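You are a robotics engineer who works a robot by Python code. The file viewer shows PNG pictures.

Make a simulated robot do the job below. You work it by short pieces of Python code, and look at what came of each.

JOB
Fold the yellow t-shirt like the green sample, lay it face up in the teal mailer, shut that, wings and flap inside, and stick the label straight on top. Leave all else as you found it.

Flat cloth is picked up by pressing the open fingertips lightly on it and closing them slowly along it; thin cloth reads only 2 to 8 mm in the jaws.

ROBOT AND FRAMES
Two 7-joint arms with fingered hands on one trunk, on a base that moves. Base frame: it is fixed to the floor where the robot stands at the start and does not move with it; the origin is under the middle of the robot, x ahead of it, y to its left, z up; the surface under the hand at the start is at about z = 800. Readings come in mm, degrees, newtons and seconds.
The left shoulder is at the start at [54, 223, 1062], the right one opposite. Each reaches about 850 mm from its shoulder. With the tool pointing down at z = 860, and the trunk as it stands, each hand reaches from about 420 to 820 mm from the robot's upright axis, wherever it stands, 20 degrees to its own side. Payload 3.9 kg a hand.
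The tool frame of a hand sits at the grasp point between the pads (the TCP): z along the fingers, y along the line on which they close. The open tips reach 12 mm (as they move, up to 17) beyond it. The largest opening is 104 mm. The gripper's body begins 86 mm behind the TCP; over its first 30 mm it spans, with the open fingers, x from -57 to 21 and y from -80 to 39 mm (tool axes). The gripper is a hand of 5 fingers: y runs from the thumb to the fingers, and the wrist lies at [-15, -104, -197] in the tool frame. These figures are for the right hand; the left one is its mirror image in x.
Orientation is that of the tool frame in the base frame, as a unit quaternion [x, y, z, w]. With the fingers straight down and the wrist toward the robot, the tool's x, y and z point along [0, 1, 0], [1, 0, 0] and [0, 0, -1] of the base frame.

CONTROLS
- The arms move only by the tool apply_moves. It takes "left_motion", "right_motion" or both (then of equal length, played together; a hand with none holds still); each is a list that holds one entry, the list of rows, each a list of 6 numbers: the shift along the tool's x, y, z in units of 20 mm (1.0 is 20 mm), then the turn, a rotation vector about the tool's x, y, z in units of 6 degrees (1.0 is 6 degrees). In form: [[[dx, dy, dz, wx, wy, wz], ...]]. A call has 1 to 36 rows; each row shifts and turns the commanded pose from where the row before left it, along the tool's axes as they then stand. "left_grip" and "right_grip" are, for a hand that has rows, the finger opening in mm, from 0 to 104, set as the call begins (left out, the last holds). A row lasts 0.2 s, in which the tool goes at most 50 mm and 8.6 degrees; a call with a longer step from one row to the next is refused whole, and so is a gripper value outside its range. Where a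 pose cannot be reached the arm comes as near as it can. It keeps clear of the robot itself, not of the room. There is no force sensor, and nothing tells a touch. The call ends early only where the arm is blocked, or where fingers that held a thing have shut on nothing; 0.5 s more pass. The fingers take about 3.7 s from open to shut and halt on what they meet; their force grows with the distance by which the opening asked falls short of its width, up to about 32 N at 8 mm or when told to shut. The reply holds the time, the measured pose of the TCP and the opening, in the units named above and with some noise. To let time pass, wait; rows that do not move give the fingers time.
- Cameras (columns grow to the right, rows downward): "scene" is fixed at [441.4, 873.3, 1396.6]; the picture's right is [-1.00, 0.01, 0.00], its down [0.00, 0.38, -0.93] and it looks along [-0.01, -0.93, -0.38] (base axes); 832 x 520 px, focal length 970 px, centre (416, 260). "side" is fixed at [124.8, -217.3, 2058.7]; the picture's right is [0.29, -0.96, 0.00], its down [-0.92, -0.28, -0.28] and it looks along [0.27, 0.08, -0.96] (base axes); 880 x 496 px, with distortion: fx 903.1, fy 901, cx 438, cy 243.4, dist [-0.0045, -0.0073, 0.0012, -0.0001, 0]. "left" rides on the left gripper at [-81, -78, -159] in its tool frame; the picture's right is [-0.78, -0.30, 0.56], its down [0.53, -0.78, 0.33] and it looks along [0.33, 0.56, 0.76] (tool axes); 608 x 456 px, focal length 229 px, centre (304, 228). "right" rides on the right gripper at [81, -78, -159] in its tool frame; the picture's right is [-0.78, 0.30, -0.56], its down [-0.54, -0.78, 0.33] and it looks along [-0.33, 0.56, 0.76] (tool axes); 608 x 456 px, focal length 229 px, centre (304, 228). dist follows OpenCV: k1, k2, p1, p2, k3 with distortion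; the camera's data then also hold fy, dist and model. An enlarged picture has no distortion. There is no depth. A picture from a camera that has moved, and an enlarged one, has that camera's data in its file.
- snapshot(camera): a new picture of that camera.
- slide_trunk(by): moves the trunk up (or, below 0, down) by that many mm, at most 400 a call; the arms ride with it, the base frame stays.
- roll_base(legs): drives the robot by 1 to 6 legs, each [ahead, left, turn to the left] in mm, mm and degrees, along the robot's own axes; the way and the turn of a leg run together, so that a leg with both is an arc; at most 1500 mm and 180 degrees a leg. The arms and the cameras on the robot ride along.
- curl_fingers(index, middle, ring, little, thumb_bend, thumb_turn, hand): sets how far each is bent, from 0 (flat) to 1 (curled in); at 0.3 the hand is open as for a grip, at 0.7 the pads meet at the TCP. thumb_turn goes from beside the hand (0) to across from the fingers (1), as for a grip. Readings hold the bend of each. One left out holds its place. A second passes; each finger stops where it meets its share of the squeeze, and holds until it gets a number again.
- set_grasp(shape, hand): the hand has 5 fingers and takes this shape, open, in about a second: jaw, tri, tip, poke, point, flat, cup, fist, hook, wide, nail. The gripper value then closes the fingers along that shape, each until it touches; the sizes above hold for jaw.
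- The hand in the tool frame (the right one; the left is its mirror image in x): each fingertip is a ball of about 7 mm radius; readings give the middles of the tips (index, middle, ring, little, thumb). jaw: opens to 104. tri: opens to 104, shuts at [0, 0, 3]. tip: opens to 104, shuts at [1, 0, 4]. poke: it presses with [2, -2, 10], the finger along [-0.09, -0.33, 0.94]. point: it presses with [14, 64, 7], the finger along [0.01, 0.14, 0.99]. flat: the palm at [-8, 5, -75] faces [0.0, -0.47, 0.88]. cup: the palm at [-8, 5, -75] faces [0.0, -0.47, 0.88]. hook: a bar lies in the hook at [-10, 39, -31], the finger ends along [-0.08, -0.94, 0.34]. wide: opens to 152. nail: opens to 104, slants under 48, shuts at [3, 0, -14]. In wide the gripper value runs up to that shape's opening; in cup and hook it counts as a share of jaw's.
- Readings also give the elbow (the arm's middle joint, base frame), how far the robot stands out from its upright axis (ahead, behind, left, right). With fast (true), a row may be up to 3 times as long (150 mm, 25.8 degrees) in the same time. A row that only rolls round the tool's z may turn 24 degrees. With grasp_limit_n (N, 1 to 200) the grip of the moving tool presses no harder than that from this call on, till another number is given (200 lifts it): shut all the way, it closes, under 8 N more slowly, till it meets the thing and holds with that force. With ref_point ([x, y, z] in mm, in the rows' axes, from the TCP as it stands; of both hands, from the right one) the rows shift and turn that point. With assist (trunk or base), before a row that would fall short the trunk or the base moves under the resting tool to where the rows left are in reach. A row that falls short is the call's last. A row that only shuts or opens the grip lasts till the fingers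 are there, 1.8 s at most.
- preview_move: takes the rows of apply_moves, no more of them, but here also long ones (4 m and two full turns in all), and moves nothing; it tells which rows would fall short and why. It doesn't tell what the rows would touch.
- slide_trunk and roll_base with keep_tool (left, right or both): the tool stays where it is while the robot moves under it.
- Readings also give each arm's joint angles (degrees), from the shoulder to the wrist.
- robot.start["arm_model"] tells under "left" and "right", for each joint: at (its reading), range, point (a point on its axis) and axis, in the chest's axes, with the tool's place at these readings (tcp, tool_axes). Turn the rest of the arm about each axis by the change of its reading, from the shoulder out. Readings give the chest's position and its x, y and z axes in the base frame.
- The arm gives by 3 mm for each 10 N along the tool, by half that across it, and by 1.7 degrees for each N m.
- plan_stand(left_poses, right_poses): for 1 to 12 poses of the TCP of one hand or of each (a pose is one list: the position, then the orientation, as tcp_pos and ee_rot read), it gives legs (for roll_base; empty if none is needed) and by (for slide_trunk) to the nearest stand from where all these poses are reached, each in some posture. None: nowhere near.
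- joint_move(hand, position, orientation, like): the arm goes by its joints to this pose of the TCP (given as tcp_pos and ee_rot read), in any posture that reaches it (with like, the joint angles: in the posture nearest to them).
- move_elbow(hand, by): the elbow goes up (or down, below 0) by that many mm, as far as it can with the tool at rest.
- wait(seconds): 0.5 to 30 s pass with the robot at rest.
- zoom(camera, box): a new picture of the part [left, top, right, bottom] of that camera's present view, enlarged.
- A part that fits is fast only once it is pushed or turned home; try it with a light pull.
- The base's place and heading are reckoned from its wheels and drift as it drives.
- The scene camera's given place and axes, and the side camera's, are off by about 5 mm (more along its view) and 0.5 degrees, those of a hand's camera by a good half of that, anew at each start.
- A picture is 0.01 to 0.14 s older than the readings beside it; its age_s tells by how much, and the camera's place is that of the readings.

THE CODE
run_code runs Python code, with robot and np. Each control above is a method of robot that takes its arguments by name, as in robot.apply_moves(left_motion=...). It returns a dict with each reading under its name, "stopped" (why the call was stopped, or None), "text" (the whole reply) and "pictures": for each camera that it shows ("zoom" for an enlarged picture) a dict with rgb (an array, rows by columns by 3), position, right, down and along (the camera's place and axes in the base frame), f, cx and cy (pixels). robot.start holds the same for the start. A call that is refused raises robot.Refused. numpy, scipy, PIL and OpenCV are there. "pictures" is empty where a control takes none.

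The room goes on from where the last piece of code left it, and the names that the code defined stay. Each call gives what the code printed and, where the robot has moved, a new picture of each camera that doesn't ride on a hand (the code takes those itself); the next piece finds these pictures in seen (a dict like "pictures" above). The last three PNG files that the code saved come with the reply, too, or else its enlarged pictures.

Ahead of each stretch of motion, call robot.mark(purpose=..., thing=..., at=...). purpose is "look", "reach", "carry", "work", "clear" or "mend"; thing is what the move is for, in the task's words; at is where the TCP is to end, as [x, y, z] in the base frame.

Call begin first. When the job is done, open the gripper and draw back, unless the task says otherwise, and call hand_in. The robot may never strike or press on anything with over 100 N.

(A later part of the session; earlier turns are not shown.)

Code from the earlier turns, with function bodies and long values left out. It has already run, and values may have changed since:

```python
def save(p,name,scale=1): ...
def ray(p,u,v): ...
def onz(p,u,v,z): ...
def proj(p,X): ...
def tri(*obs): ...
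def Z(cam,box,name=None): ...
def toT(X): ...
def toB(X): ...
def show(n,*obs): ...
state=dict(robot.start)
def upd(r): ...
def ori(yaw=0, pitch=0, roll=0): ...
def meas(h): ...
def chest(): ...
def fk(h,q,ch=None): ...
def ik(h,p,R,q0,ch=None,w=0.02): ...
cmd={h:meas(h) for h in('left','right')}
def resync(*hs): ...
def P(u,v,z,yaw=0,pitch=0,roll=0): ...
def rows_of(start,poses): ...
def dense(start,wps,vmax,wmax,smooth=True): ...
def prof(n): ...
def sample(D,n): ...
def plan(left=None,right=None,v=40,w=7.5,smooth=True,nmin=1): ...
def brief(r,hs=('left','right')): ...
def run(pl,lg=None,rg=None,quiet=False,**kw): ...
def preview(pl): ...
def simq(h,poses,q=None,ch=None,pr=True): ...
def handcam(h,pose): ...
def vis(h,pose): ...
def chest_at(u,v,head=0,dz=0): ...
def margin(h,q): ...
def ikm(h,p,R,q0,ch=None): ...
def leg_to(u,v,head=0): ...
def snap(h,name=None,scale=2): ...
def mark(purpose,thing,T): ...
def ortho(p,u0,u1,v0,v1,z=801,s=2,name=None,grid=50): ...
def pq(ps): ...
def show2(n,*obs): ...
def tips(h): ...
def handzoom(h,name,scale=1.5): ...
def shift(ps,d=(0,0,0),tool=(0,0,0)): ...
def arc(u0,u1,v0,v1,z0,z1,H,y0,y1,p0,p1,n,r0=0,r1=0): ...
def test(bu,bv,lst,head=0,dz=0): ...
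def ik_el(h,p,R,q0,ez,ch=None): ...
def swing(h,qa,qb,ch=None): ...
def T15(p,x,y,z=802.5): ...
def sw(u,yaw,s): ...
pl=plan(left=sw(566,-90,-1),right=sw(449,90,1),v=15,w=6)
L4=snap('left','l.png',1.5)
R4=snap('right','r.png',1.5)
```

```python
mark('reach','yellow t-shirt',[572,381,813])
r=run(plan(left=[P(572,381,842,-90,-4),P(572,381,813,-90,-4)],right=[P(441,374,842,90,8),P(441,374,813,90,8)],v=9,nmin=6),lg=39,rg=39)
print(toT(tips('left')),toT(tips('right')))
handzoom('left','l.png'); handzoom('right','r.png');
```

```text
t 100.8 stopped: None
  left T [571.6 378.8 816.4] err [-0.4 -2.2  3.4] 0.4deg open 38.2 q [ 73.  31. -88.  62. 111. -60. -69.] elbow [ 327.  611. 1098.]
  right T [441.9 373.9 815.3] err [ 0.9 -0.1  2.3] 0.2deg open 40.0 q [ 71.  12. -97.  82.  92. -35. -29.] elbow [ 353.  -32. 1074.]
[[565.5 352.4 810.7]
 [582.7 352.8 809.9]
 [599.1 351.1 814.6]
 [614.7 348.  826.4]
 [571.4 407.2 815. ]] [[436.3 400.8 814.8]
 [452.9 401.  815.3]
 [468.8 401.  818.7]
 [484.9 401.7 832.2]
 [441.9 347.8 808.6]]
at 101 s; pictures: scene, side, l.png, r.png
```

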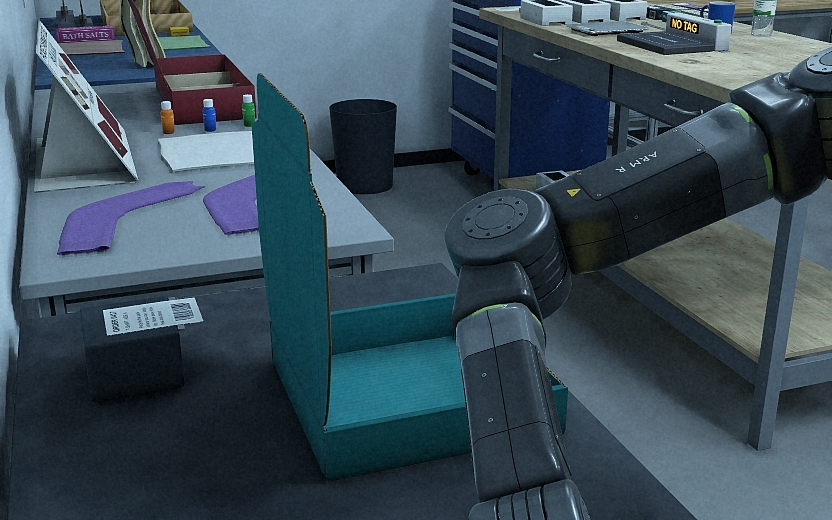

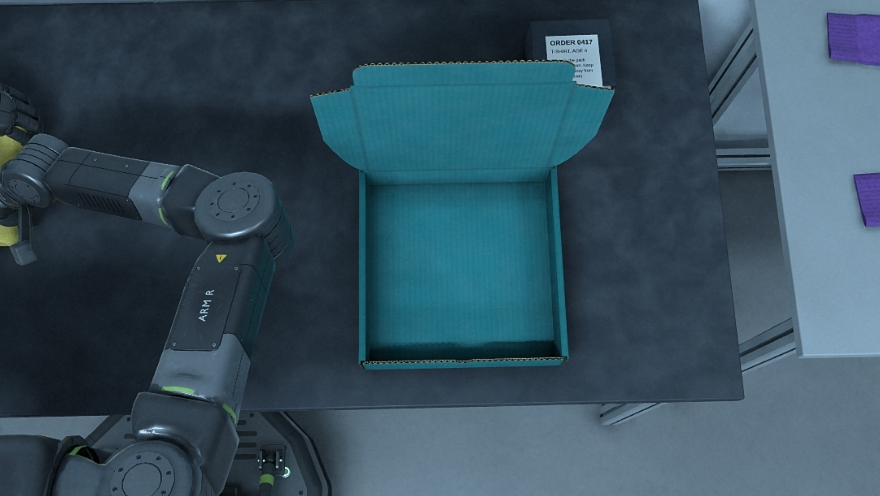

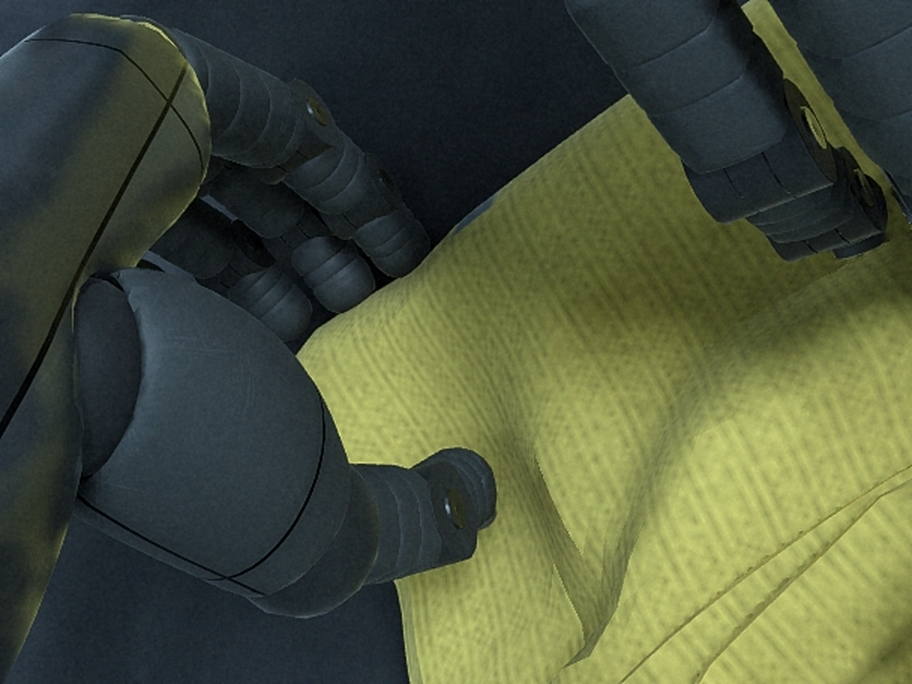

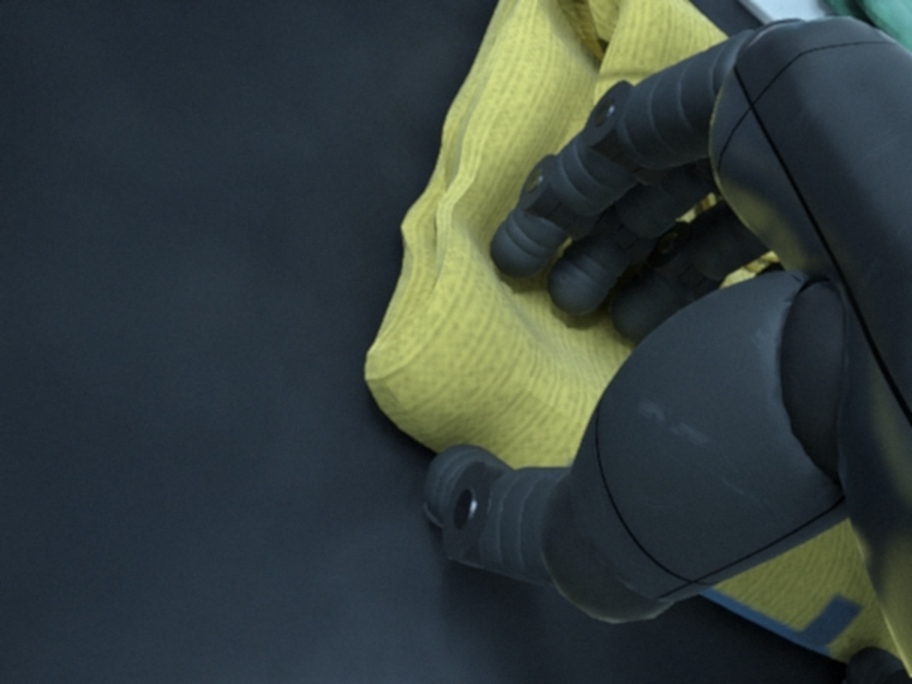

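```python
mark('carry','yellow t-shirt',[572,400,900])
n=9
pl={'left':[shift(cmd['left'],(0,0,-1*min(1,(i+1)/3))) for i in range(n)],'right':[shift(cmd['right'],(0,0,-1.5*min(1,(i+1)/3))) for i in range(n)]}
r=run(pl,lg=0,rg=0)
print(state['left_fingertips'],state['right_fingertips'])
handzoom('left','l.png'); handzoom('right','r.png');
```

```text
t 104.5 stopped: None
  left T [572.7 380.1 816.7] err [ 0.7 -0.9  4.7] 0.4deg open 0.0 q [ 73.  31. -88.  62. 111. -61. -70.] elbow [ 328.  610. 1098.]
  right T [443.3 375.4 816.3] err [2.3 1.4 4.8] 0.3deg open 4.1 q [ 71.  12. -97.  81.  92. -35. -30.] elbow [ 353.  -31. 1073.]
[[-6.1, 2.3, 3.8], [11.4, 1.3, 4.7], [27.2, 0.5, 1.3], [42.1, 0.5, -11.7], [-0.8, -18.9, 3.0]] [[8.6, 9.1, 3.5], [-11.2, 11.1, 4.1], [-28.6, 5.9, 1.3], [-41.6, 5.7, -11.8], [-1.0, -9.4, 2.0]]
at 106 s; pictures: scene, side, l.png, r.png
```

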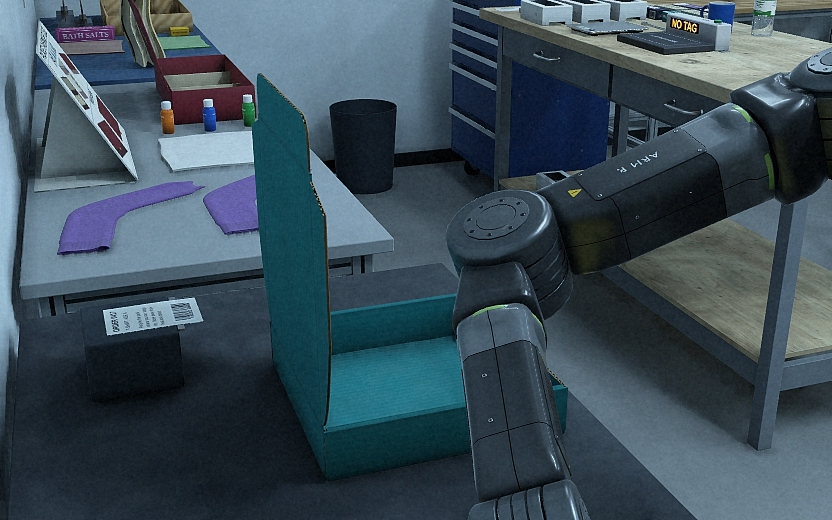

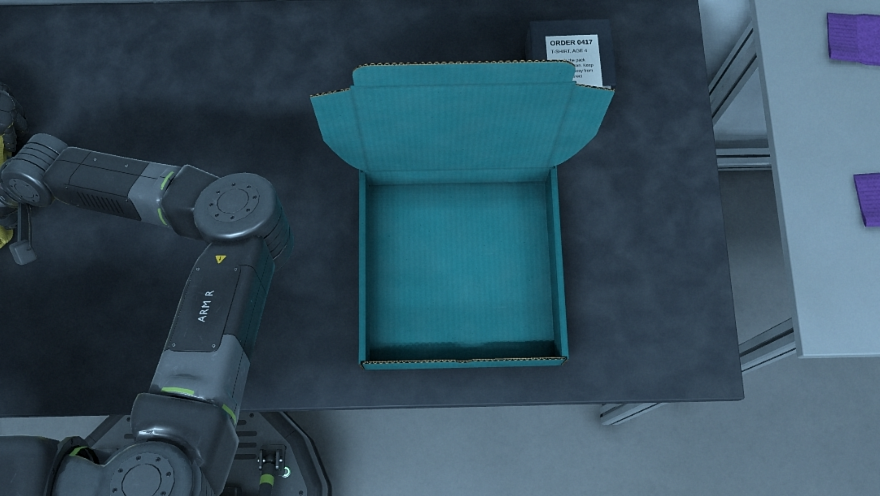

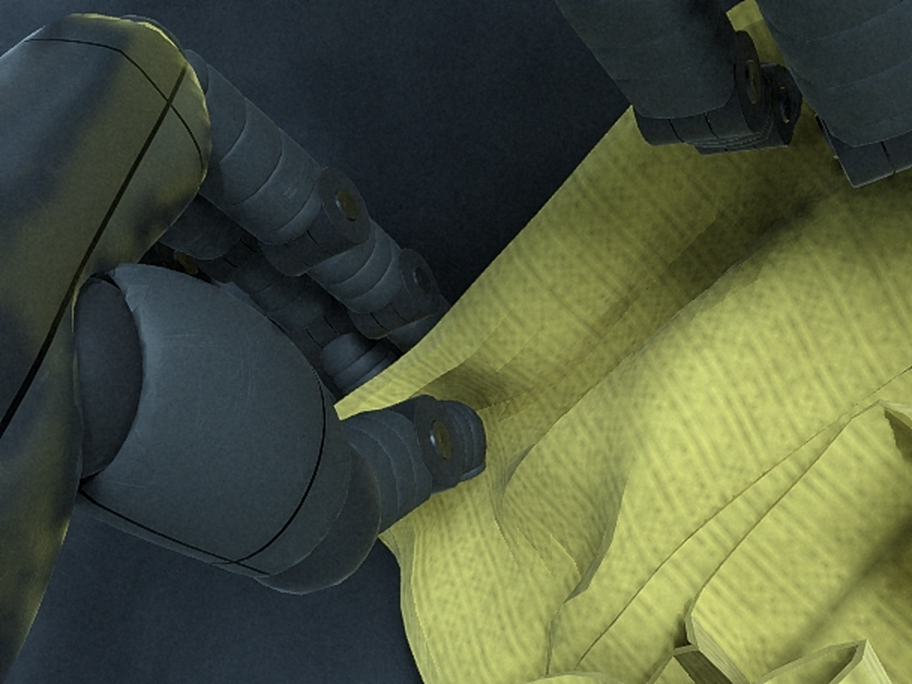

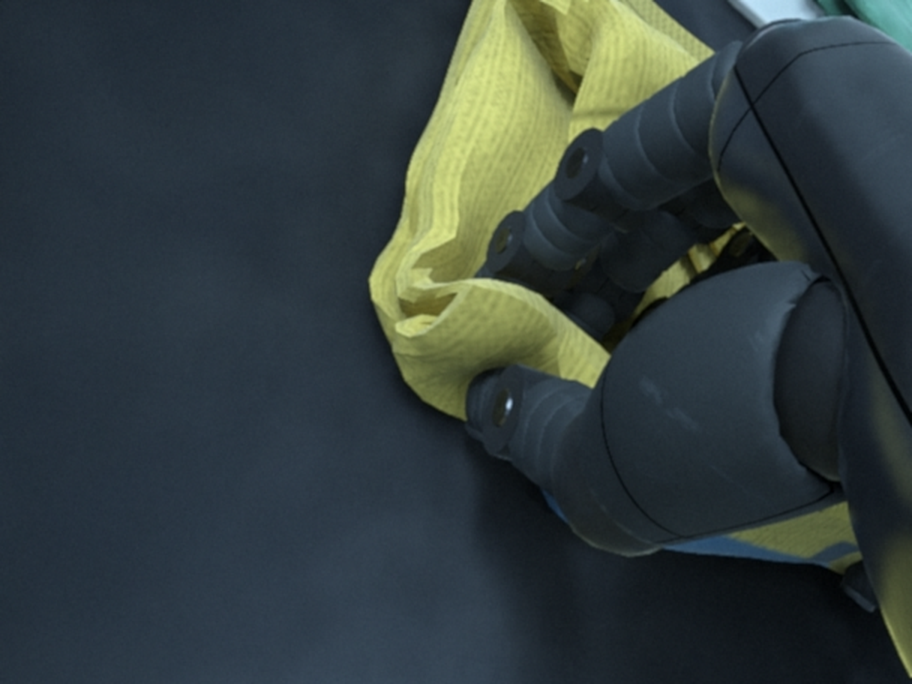

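```python
C=seen['scene']
for n,(x,y,z) in dict(leg1=(760,448,0),leg2=(499,236,0),bin=(363,190,0),cab=(470,172,0),benchtop=(800,112,900)).items(): print(n,toT(onz(C,x,y,z)))
pl=plan(left=[P(572,385,900,-90,-2),P(572,375,1000,-90,0),P(572,330,1070,-90,0),P(572,230,1100,-90,0)],right=[P(441,378,900,90,4),P(441,370,1000,90,0),P(441,328,1070,90,0),P(441,230,1100,90,0)],v=24)
preview(pl)
mark('carry','yellow t-shirt',[572,230,1100])
r=run(pl)
print(state['left_fingertips'],state['right_fingertips'])
L4=snap('left','l.png',1.5); R4=snap('right','r.png',1.5)
```

```text
leg1 [ -839.  -1046.8     0. ]
leg2 [ -814.5 -2688.2     0. ]
bin [ -456.8 -3445.2     0. ]
cab [-1031.7 -3549.8     0. ]
benchtop [-762.4 -998.2  900. ]
every row is in reach
left fingertips at the last pose, as now bent (base frame): [[466.0, 392.0, 1096.0], [482.0, 399.0, 1095.0], [497.0, 405.0, 1099.0], [512.0, 409.0, 1112.0], [465.0, 413.0, 1097.0]]
right fingertips at the last pose, as now bent (base frame): [[337.0, 364.0, 1096.0], [355.0, 371.0, 1096.0], [372.0, 372.0, 1099.0], [386.0, 375.0, 1112.0], [351.0, 349.0, 1098.0]]
t 111.4 stopped: None
  left T [ 571.3  229.6 1099.8] err [-0.7 -0.4 -0.2] 0.2deg open 0.0 q [ 99.  17. -82.  63. 117. -75. -44.] elbow [ 367.  536. 1235.]
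  right T [ 441.8  231.2 1100.4] err [0.8 1.2 0.4] 0.3deg open 2.2 q [ 99.  32. -80. 100. 112. -68. -21.] elbow [ 334. -143. 1231.]
[[-5.6, 3.2, 3.7], [11.8, 1.4, 4.5], [27.2, 0.5, 1.3], [42.1, 0.5, -11.7], [-2.1, -17.5, 3.1]] [[6.1, 9.1, 4.1], [-11.2, 11.1, 4.1], [-28.2, 5.5, -0.5], [-41.4, 4.3, -12.3], [-1.8, -8.6, 2.5]]
at 113 s; pictures: scene, side, l.png, r.png
```

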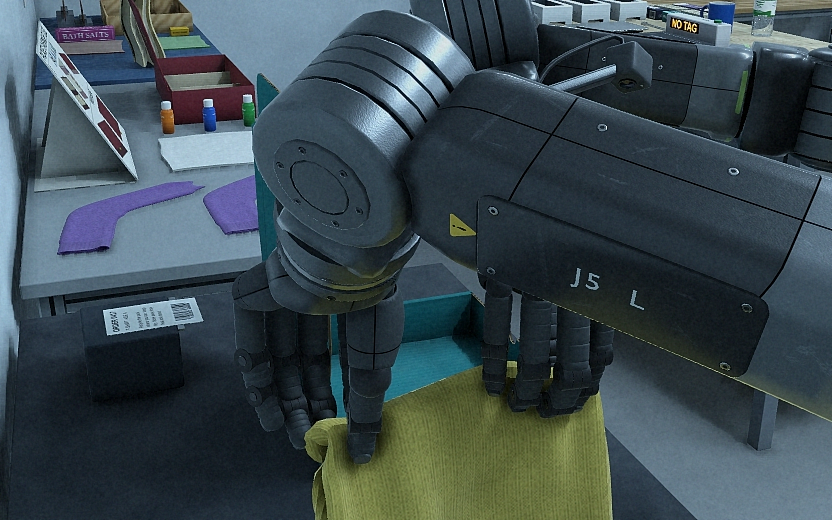

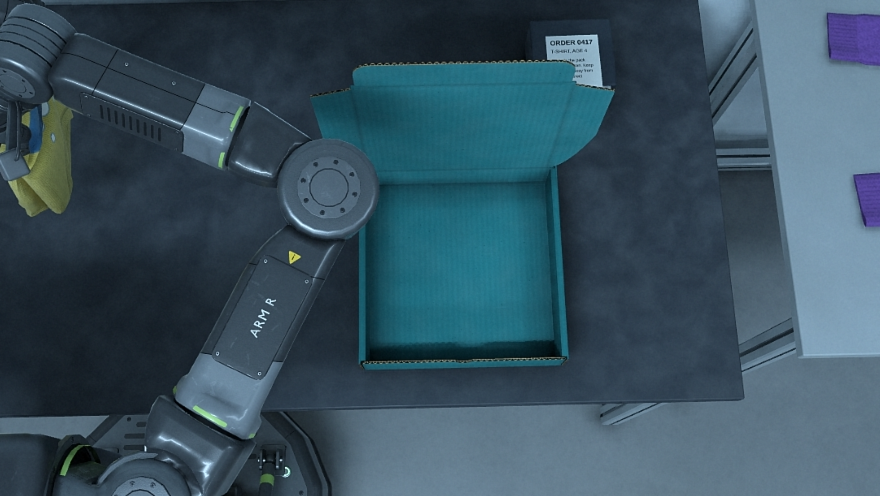

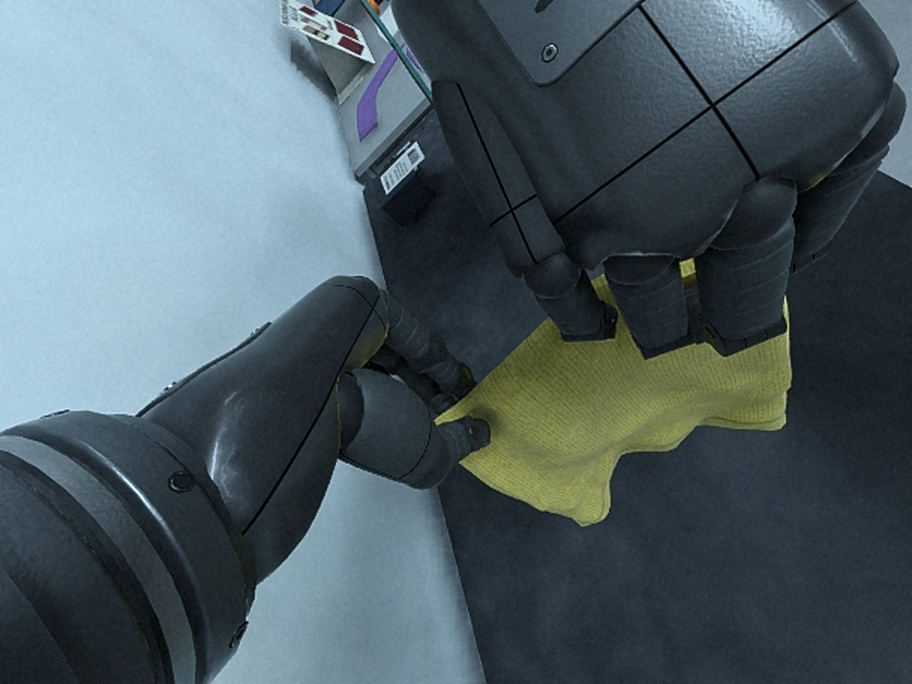

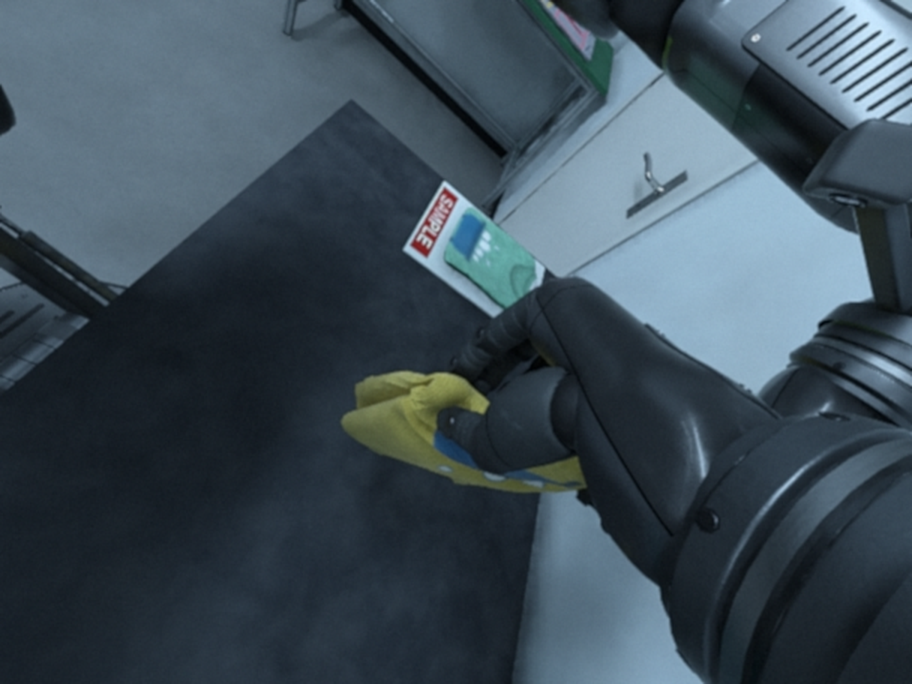

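```python
x,y,hd=state['robot x, y, heading']; print(toT([x,y,0]))
full=leg_to(-125,-282); print(full)
mark('carry','yellow t-shirt',[412,-295,1100])
r=upd(robot.roll_base(legs=[[full[0],-130.0,full[2]],[0.0,full[1]+130.0,0.0]])); resync(); brief(r); x,y,hd=state['robot x, y, heading']; print(toT([x,y,0]),hd)
L4=snap('left','l.png',1.5); R4=snap('right','r.png',1.5)
```

```text
[ 35.4 242.7   0. ]
[-160.82913673064482, -524.5536976603618, -0.10000000000000014]
t 117.0 stopped: None
  left T [ 403.6 -300.3 1100.1] err [0. 0. 0.] 0.0deg open 0.0 q [ 99.  17. -82.  63. 117. -75. -44.] elbow [ 204.   11. 1235.]
  right T [ 274.  -296.8 1100.2] err [0. 0. 0.] 0.0deg open 2.2 q [ 99.  32. -80. 101. 112. -68. -21.] elbow [ 161. -668. 1231.]
[-138.6 -280.7    0. ] 17.2
at 118 s; pictures: scene, side, l.png, r.png
```

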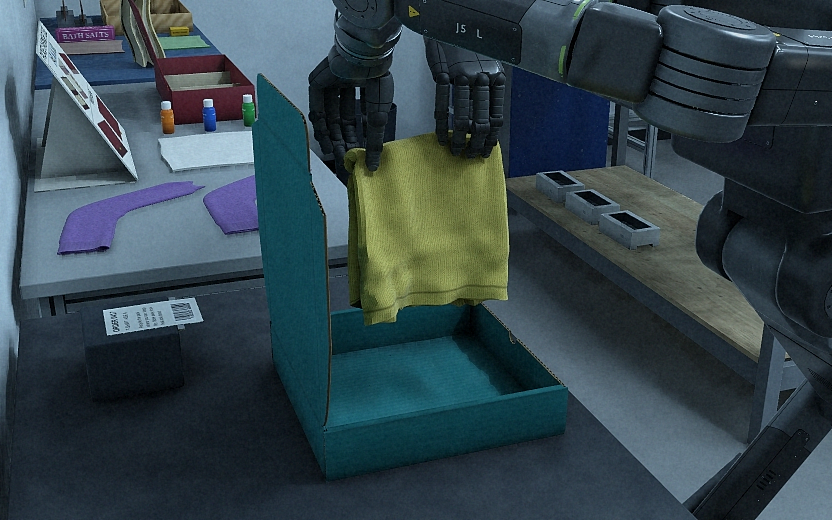

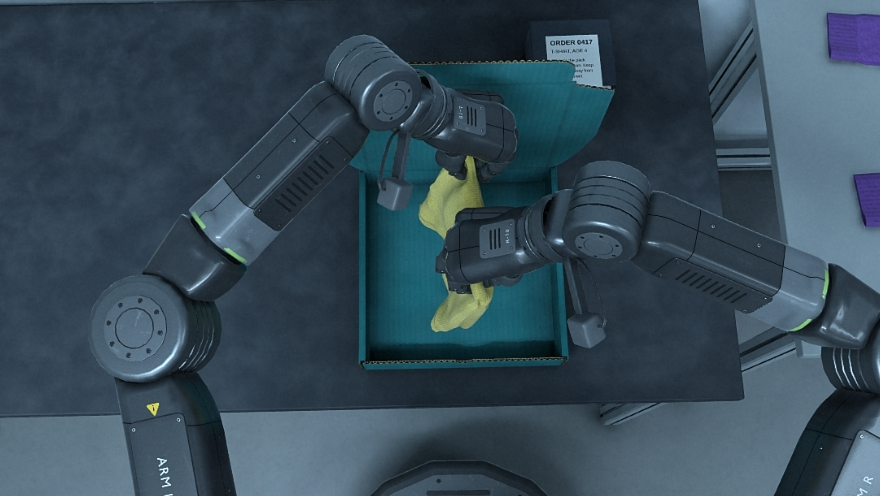

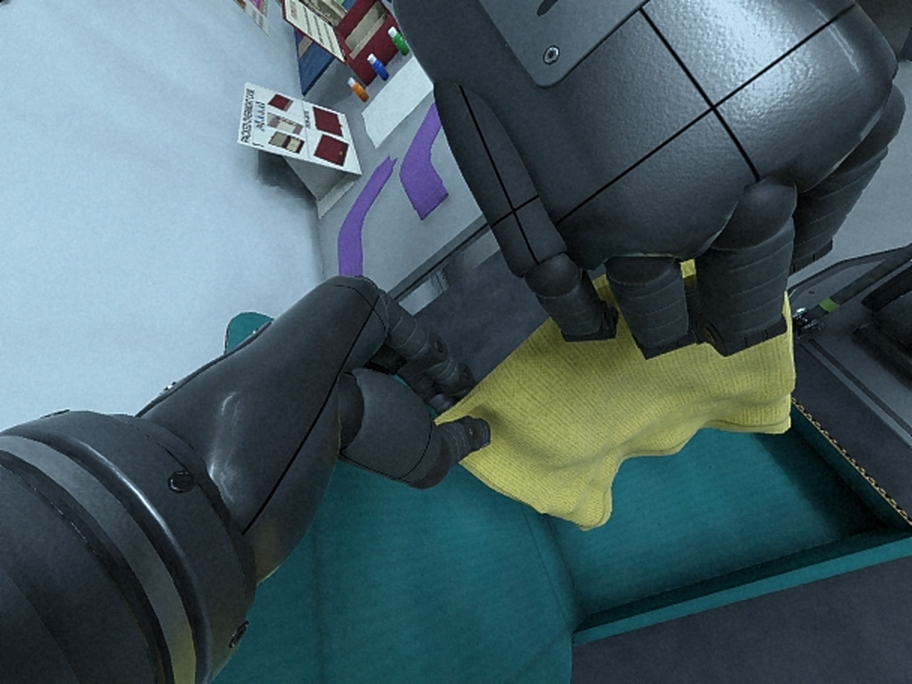

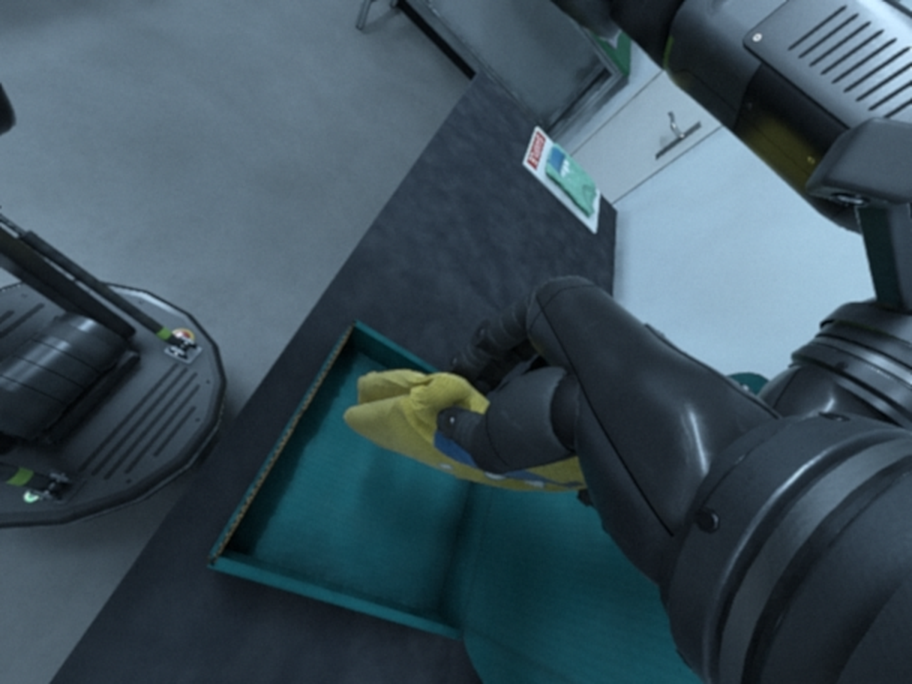

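```python
for z in (860,864):
    print(z,'FL',T15(R4,357,321,z),'FR',T15(R4,208,567,z),'BR',T15(R4,461,638,z),'BL',T15(L4,573,644,z))
C=seen['scene']; S=seen['side']
show('far hem corner',(C,368,324),(L4,590/1.5,528/1.5)); show('near hem corner',(C,507,298),(L4,787/1.5,431/1.5))
Zq=Z('scene',[320,110,540,340]); save(Zq,'a.png',1.5)
ortho(R4,200,540,-450,-110,z=862,s=2.5,name='b.png',grid=20);
```

```text
860 FL [ 229.3 -144.3  860. ] FR [ 226.1 -422.1  860. ] BR [ 499.3 -420.3  860. ] BL [ 498.7 -148.9  860. ]
864 FL [ 229.  -146.6  864. ] FR [ 225.7 -421.6  864. ] BR [ 496.3 -419.9  864. ] BL [ 497.  -149.7  864. ]
far hem corner B [475.3 -86.  927.4] T [ 424.6 -230.2  927.4] [9.1, 9.1]
near hem corner B [ 323.  -142.3  935.5] T [ 262.4 -236.1  935.5] [3.2, 3.2]
at 119 s; pictures: a.png, b.png
```

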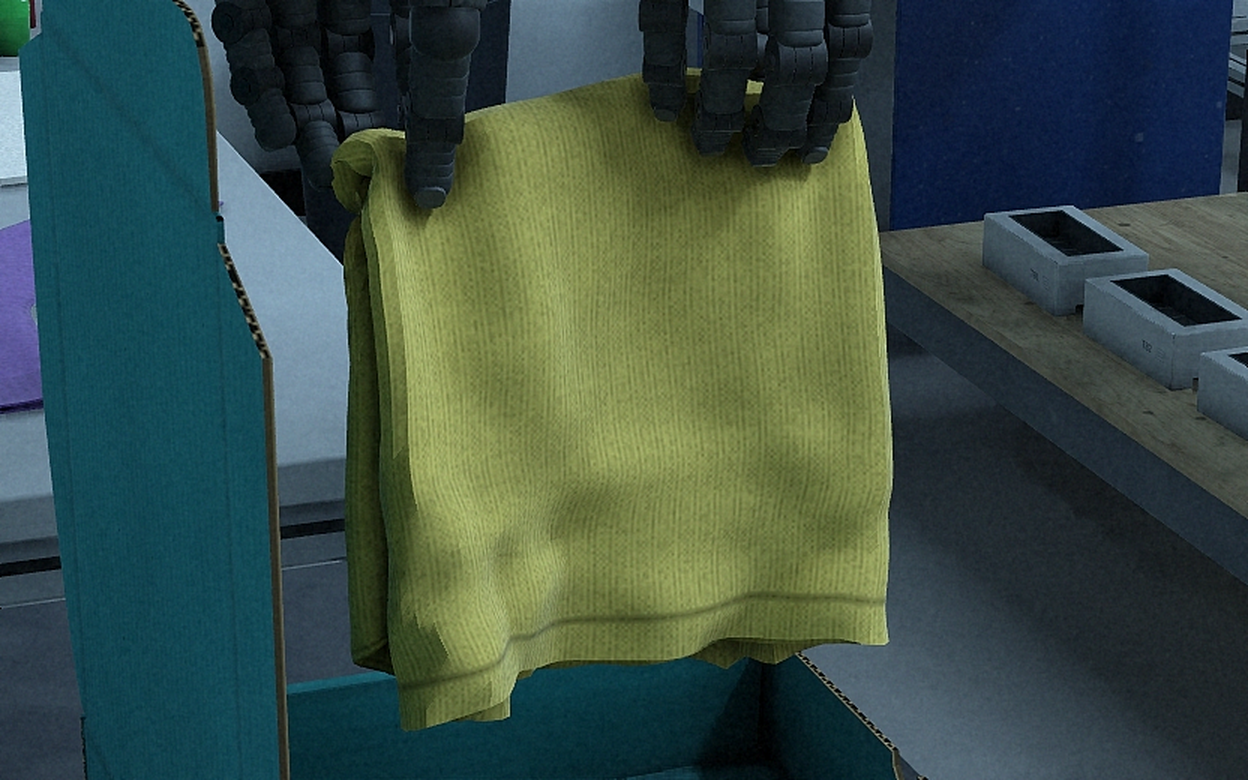

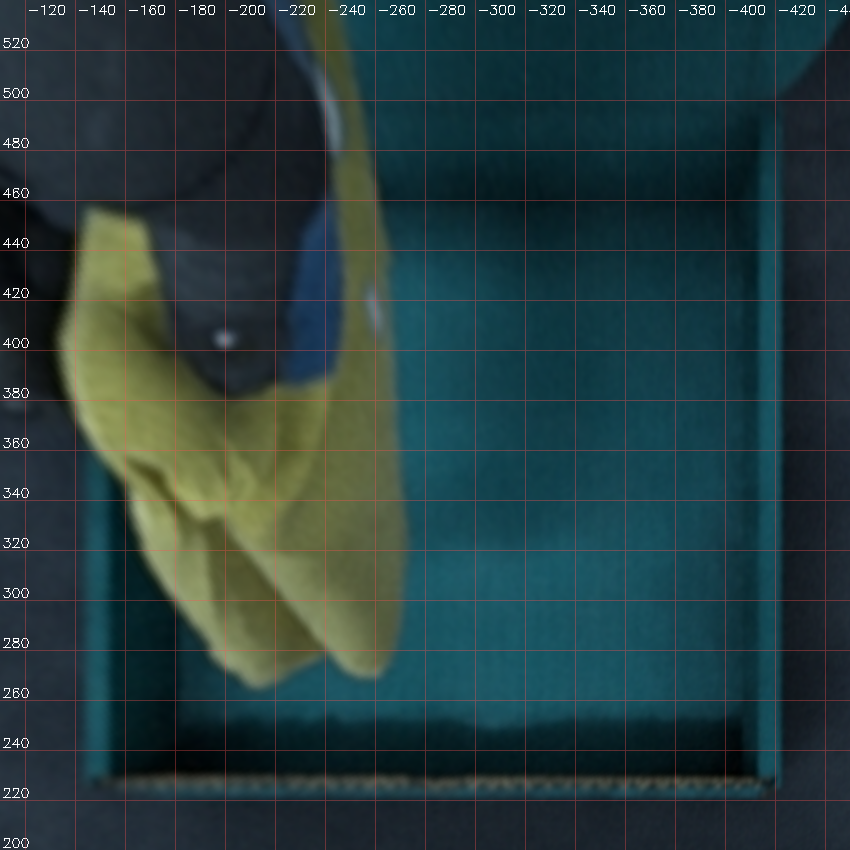

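```python
for nm,xy in dict(collar=(775,663),hemnear=(885,642),hemfar=(405,728)).items():
    o,d=ray(Zq,xy[0]/1.5,xy[1]/1.5); 
    for v in(-240,-290): 
        t=(v-toT(o)[1])/toT(d)[1]; print(nm,toT(o+t*d))
def both(v,z,pl_=0,pr_=0): return P(421,v,z,-90,pl_),P(291,v,z,90,pr_)
w1=[both(-420,1098,10),both(-487,1075,16),both(-492,1025,16)]
pl=plan(left=[a for a,b in w1],right=[b for a,b in w1],v=22)
preview(pl)
```

```text
collar [ 304.2 -240.   930. ]
collar [ 283.4 -290.   905. ]
hemnear [ 264.  -240.   931.9]
hemnear [ 241. -290.  907.]
hemfar [ 433.9 -240.   926.1]
hemfar [ 420.  -290.   900.9]
every row is in reach
left fingertips at the last pose, as now bent (base frame): [[549.0, -341.0, 1022.0], [566.0, -335.0, 1021.0], [579.0, -327.0, 1024.0], [593.0, -320.0, 1037.0], [546.0, -320.0, 1017.0]]
right fingertips at the last pose, as now bent (base frame): [[421.0, -368.0, 1021.0], [437.0, -362.0, 1021.0], [455.0, -362.0, 1026.0], [469.0, -359.0, 1038.0], [435.0, -384.0, 1023.0]]
at 119 s; pictures: scene, side
```

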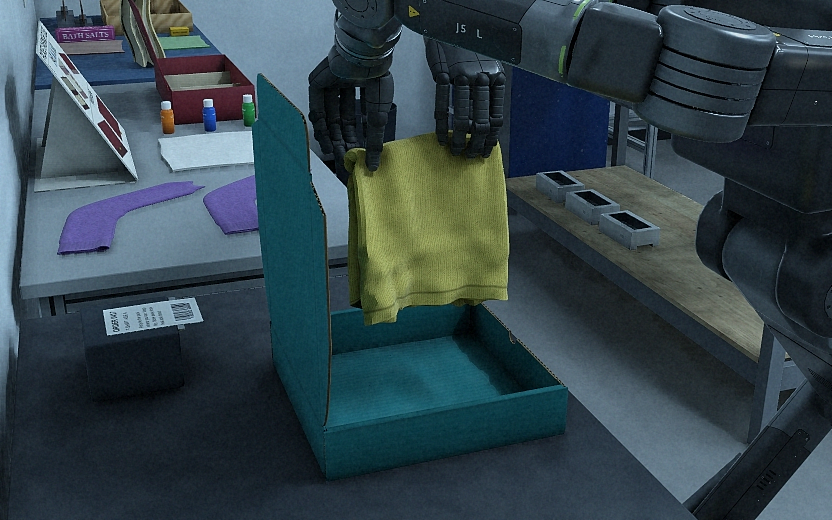

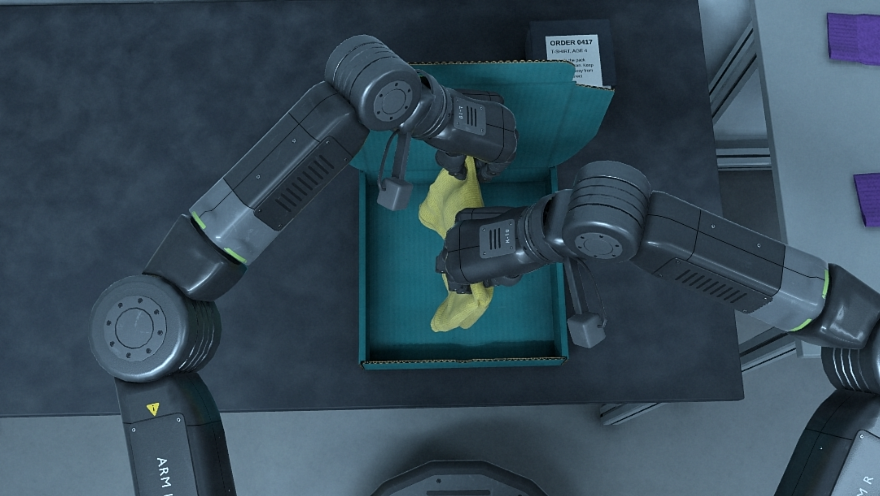

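```python
w1=[both(-420,1098,10),both(-485,1075,16),both(-490,1018,16)]
mark('carry','yellow t-shirt',[421,-490,1018])
r=run(plan(left=[a for a,b in w1],right=[b for a,b in w1],v=22))
Zq=Z('scene',[280,130,600,400],'a.png'); R4=snap('right','r.png',1.5)
```

```text
t 122.7 stopped: None
  left T [ 420.7 -489.9 1018. ] err [-0.3  0.1 -0. ] 0.1deg open 0.0 q [ 87.  -9. -80.  36. 120. -58. -57.] elbow [ 205. -134. 1170.]
  right T [ 291.8 -489.8 1018.3] err [0.8 0.2 0.3] 0.3deg open 2.2 q [ 86.  57. -78. 100. 116. -74. -51.] elbow [  67. -774. 1178.]
at 123 s; pictures: scene, side, a.png, r.png
```

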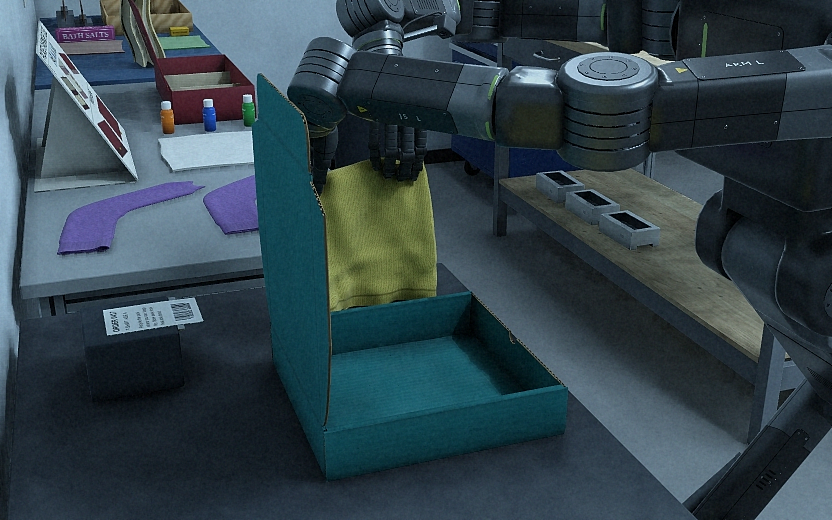

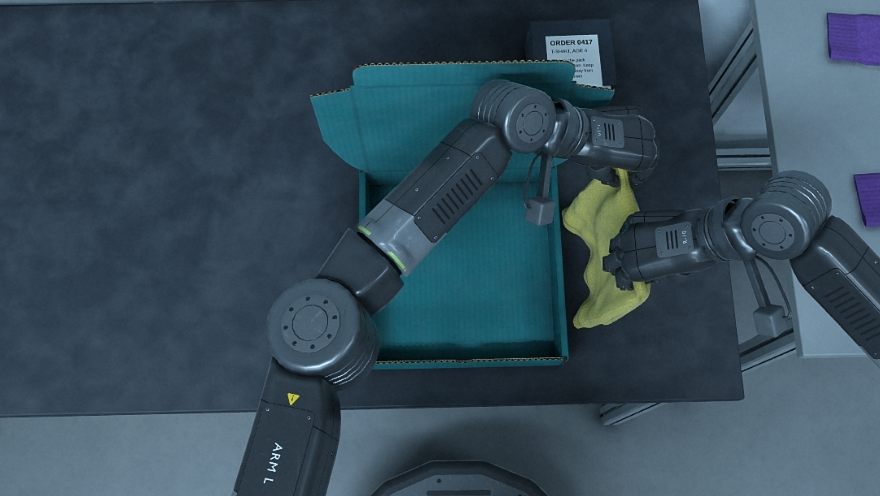

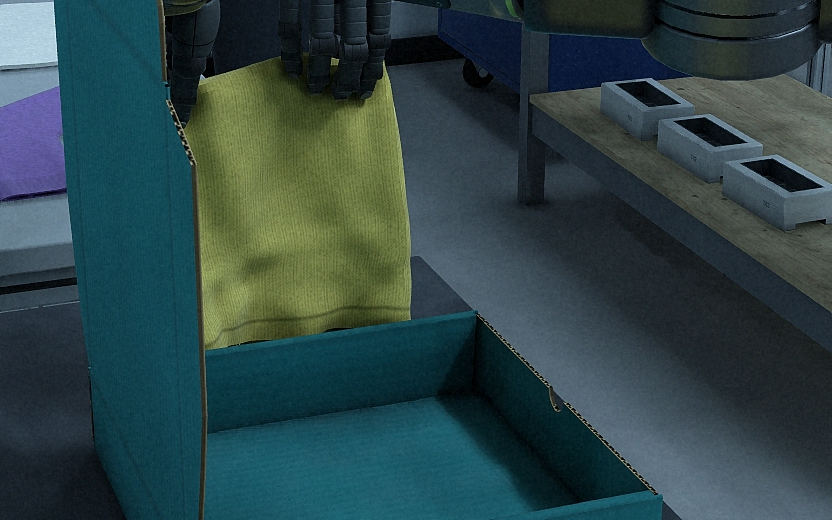

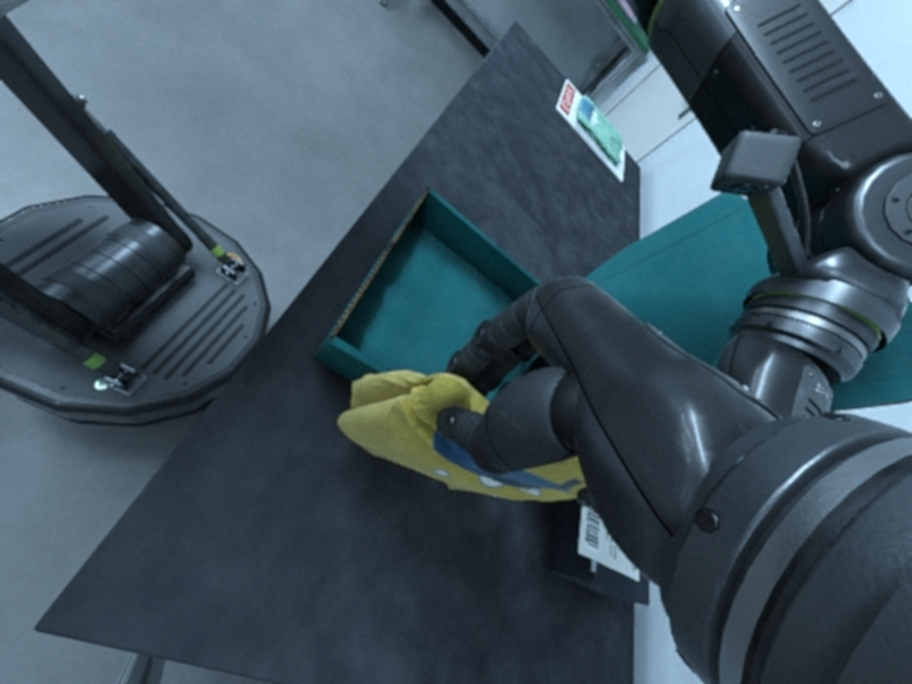

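```python
w1=[both(-480,1000,14),both(-420,980,10),both(-340,950,6),both(-280,918,2)]
mark('carry','yellow t-shirt',[421,-196,850])
r=run(plan(left=[a for a,b in w1],right=[b for a,b in w1],v=17))
Zq=Z('scene',[280,200,600,450],'a.png'); R4=snap('right','r.png',1.5)
```

```text
t 127.5 stopped: None
  left T [ 421.3 -279.2  918.6] err [0.3 0.8 0.6] 0.2deg open 0.0 q [ 83.  19. -89.  61. 116. -60. -57.] elbow [ 200.   23. 1145.]
  right T [ 291.2 -279.3  918.4] err [0.2 0.7 0.4] 0.3deg open 2.2 q [ 80.  29. -88.  97.  96. -55. -29.] elbow [ 166. -651. 1133.]
at 128 s; pictures: scene, side, a.png, r.png
```

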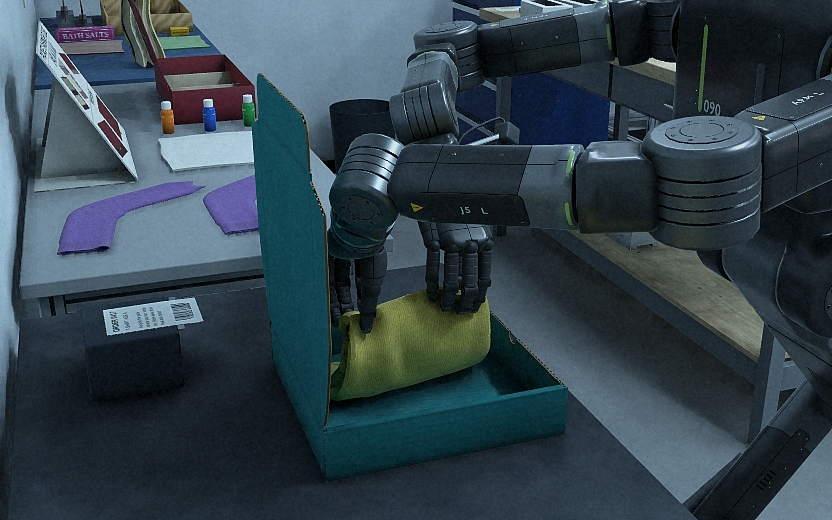

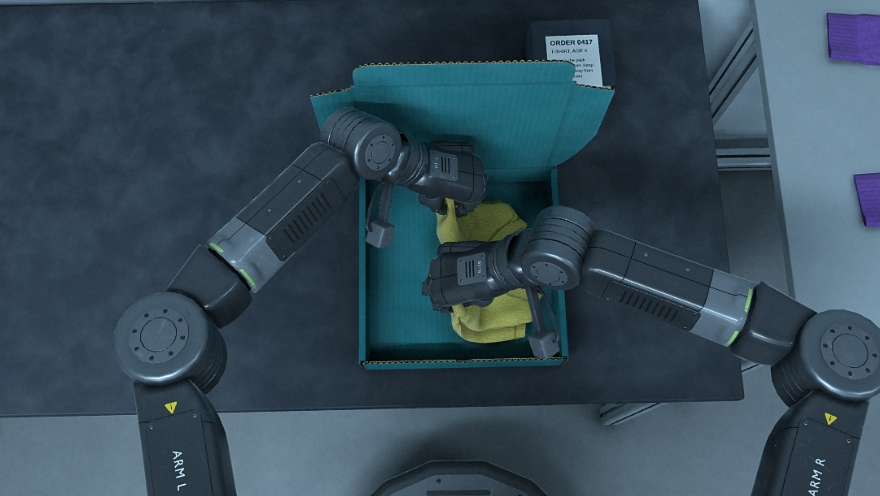

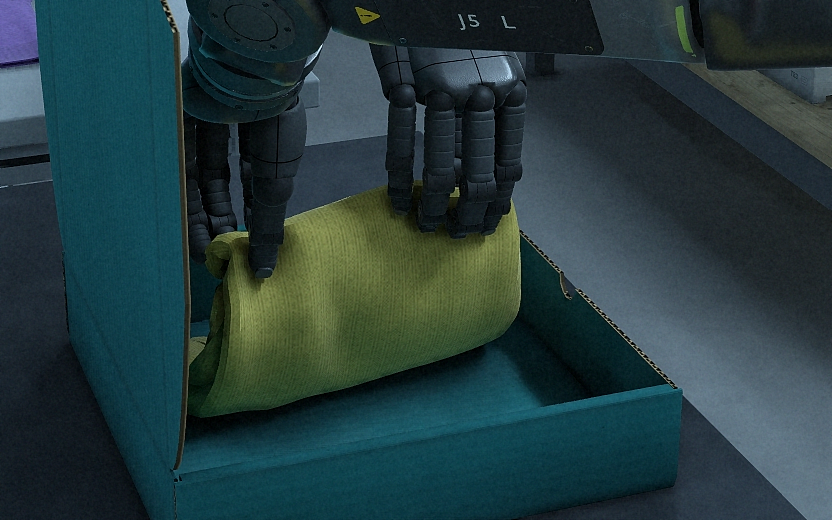

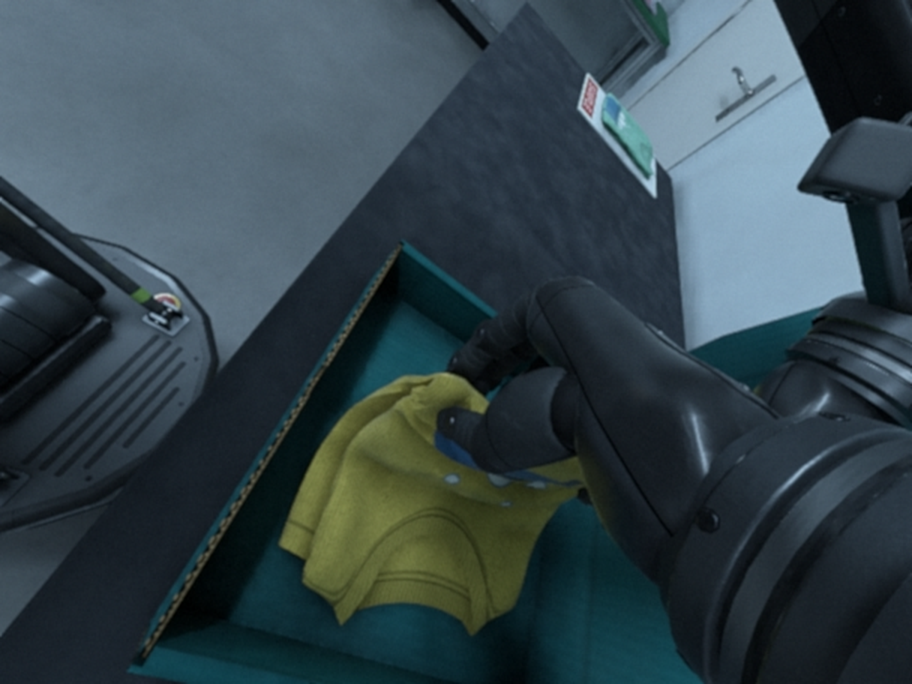

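```python
for n,xy,z in [('tipN',(342,625),812),('tipF',(472,635),812),('hemN',(279,545),806),('shN',(303,582),815),('shF',(514,607),815)]: print(n,T15(R4,*xy,z))
print(T15(R4,400,241,861),T15(R4,130,668,861))
```

```text
tipN [ 323.6 -398.4  812. ]
tipF [ 426.8 -382.7  812. ]
hemN [ 265.4 -370.9  806. ]
shN [ 287.4 -383.8  815. ]
shF [ 460.8 -356.4  815. ]
[ 224.5 -148.1  861. ] [ 224.9 -421.1  861. ]
at 128 s; pictures: none, as the robot has not moved
```

```python
mark('carry','yellow t-shirt',[424,-203,848])
r=run(plan(left=[P(422,-240,890,-90,0),P(424,-203,848,-90,-6)],right=[P(292,-234,890,90,0),P(294,-193,848,90,0)],v=14))
Zq=Z('scene',[280,200,600,450],'a.png'); R4=snap('right','r.png',1.5); L4=snap('left','l.png',1.5)
```

```text
t 130.2 stopped: None
  left T [ 424.  -202.5  847.8] err [-0.   0.5 -0.2] 0.2deg open 0.0 q [ 79.  23. -93.  58. 112. -61. -63.] elbow [ 190.   44. 1124.]
  right T [ 294.4 -191.9  847.9] err [ 0.4  1.1 -0.1] 0.4deg open 2.2 q [ 74.  14. -92.  83.  90. -48. -28.] elbow [ 185. -569. 1095.]
at 130 s; pictures: scene, side, a.png, r.png, l.png
```

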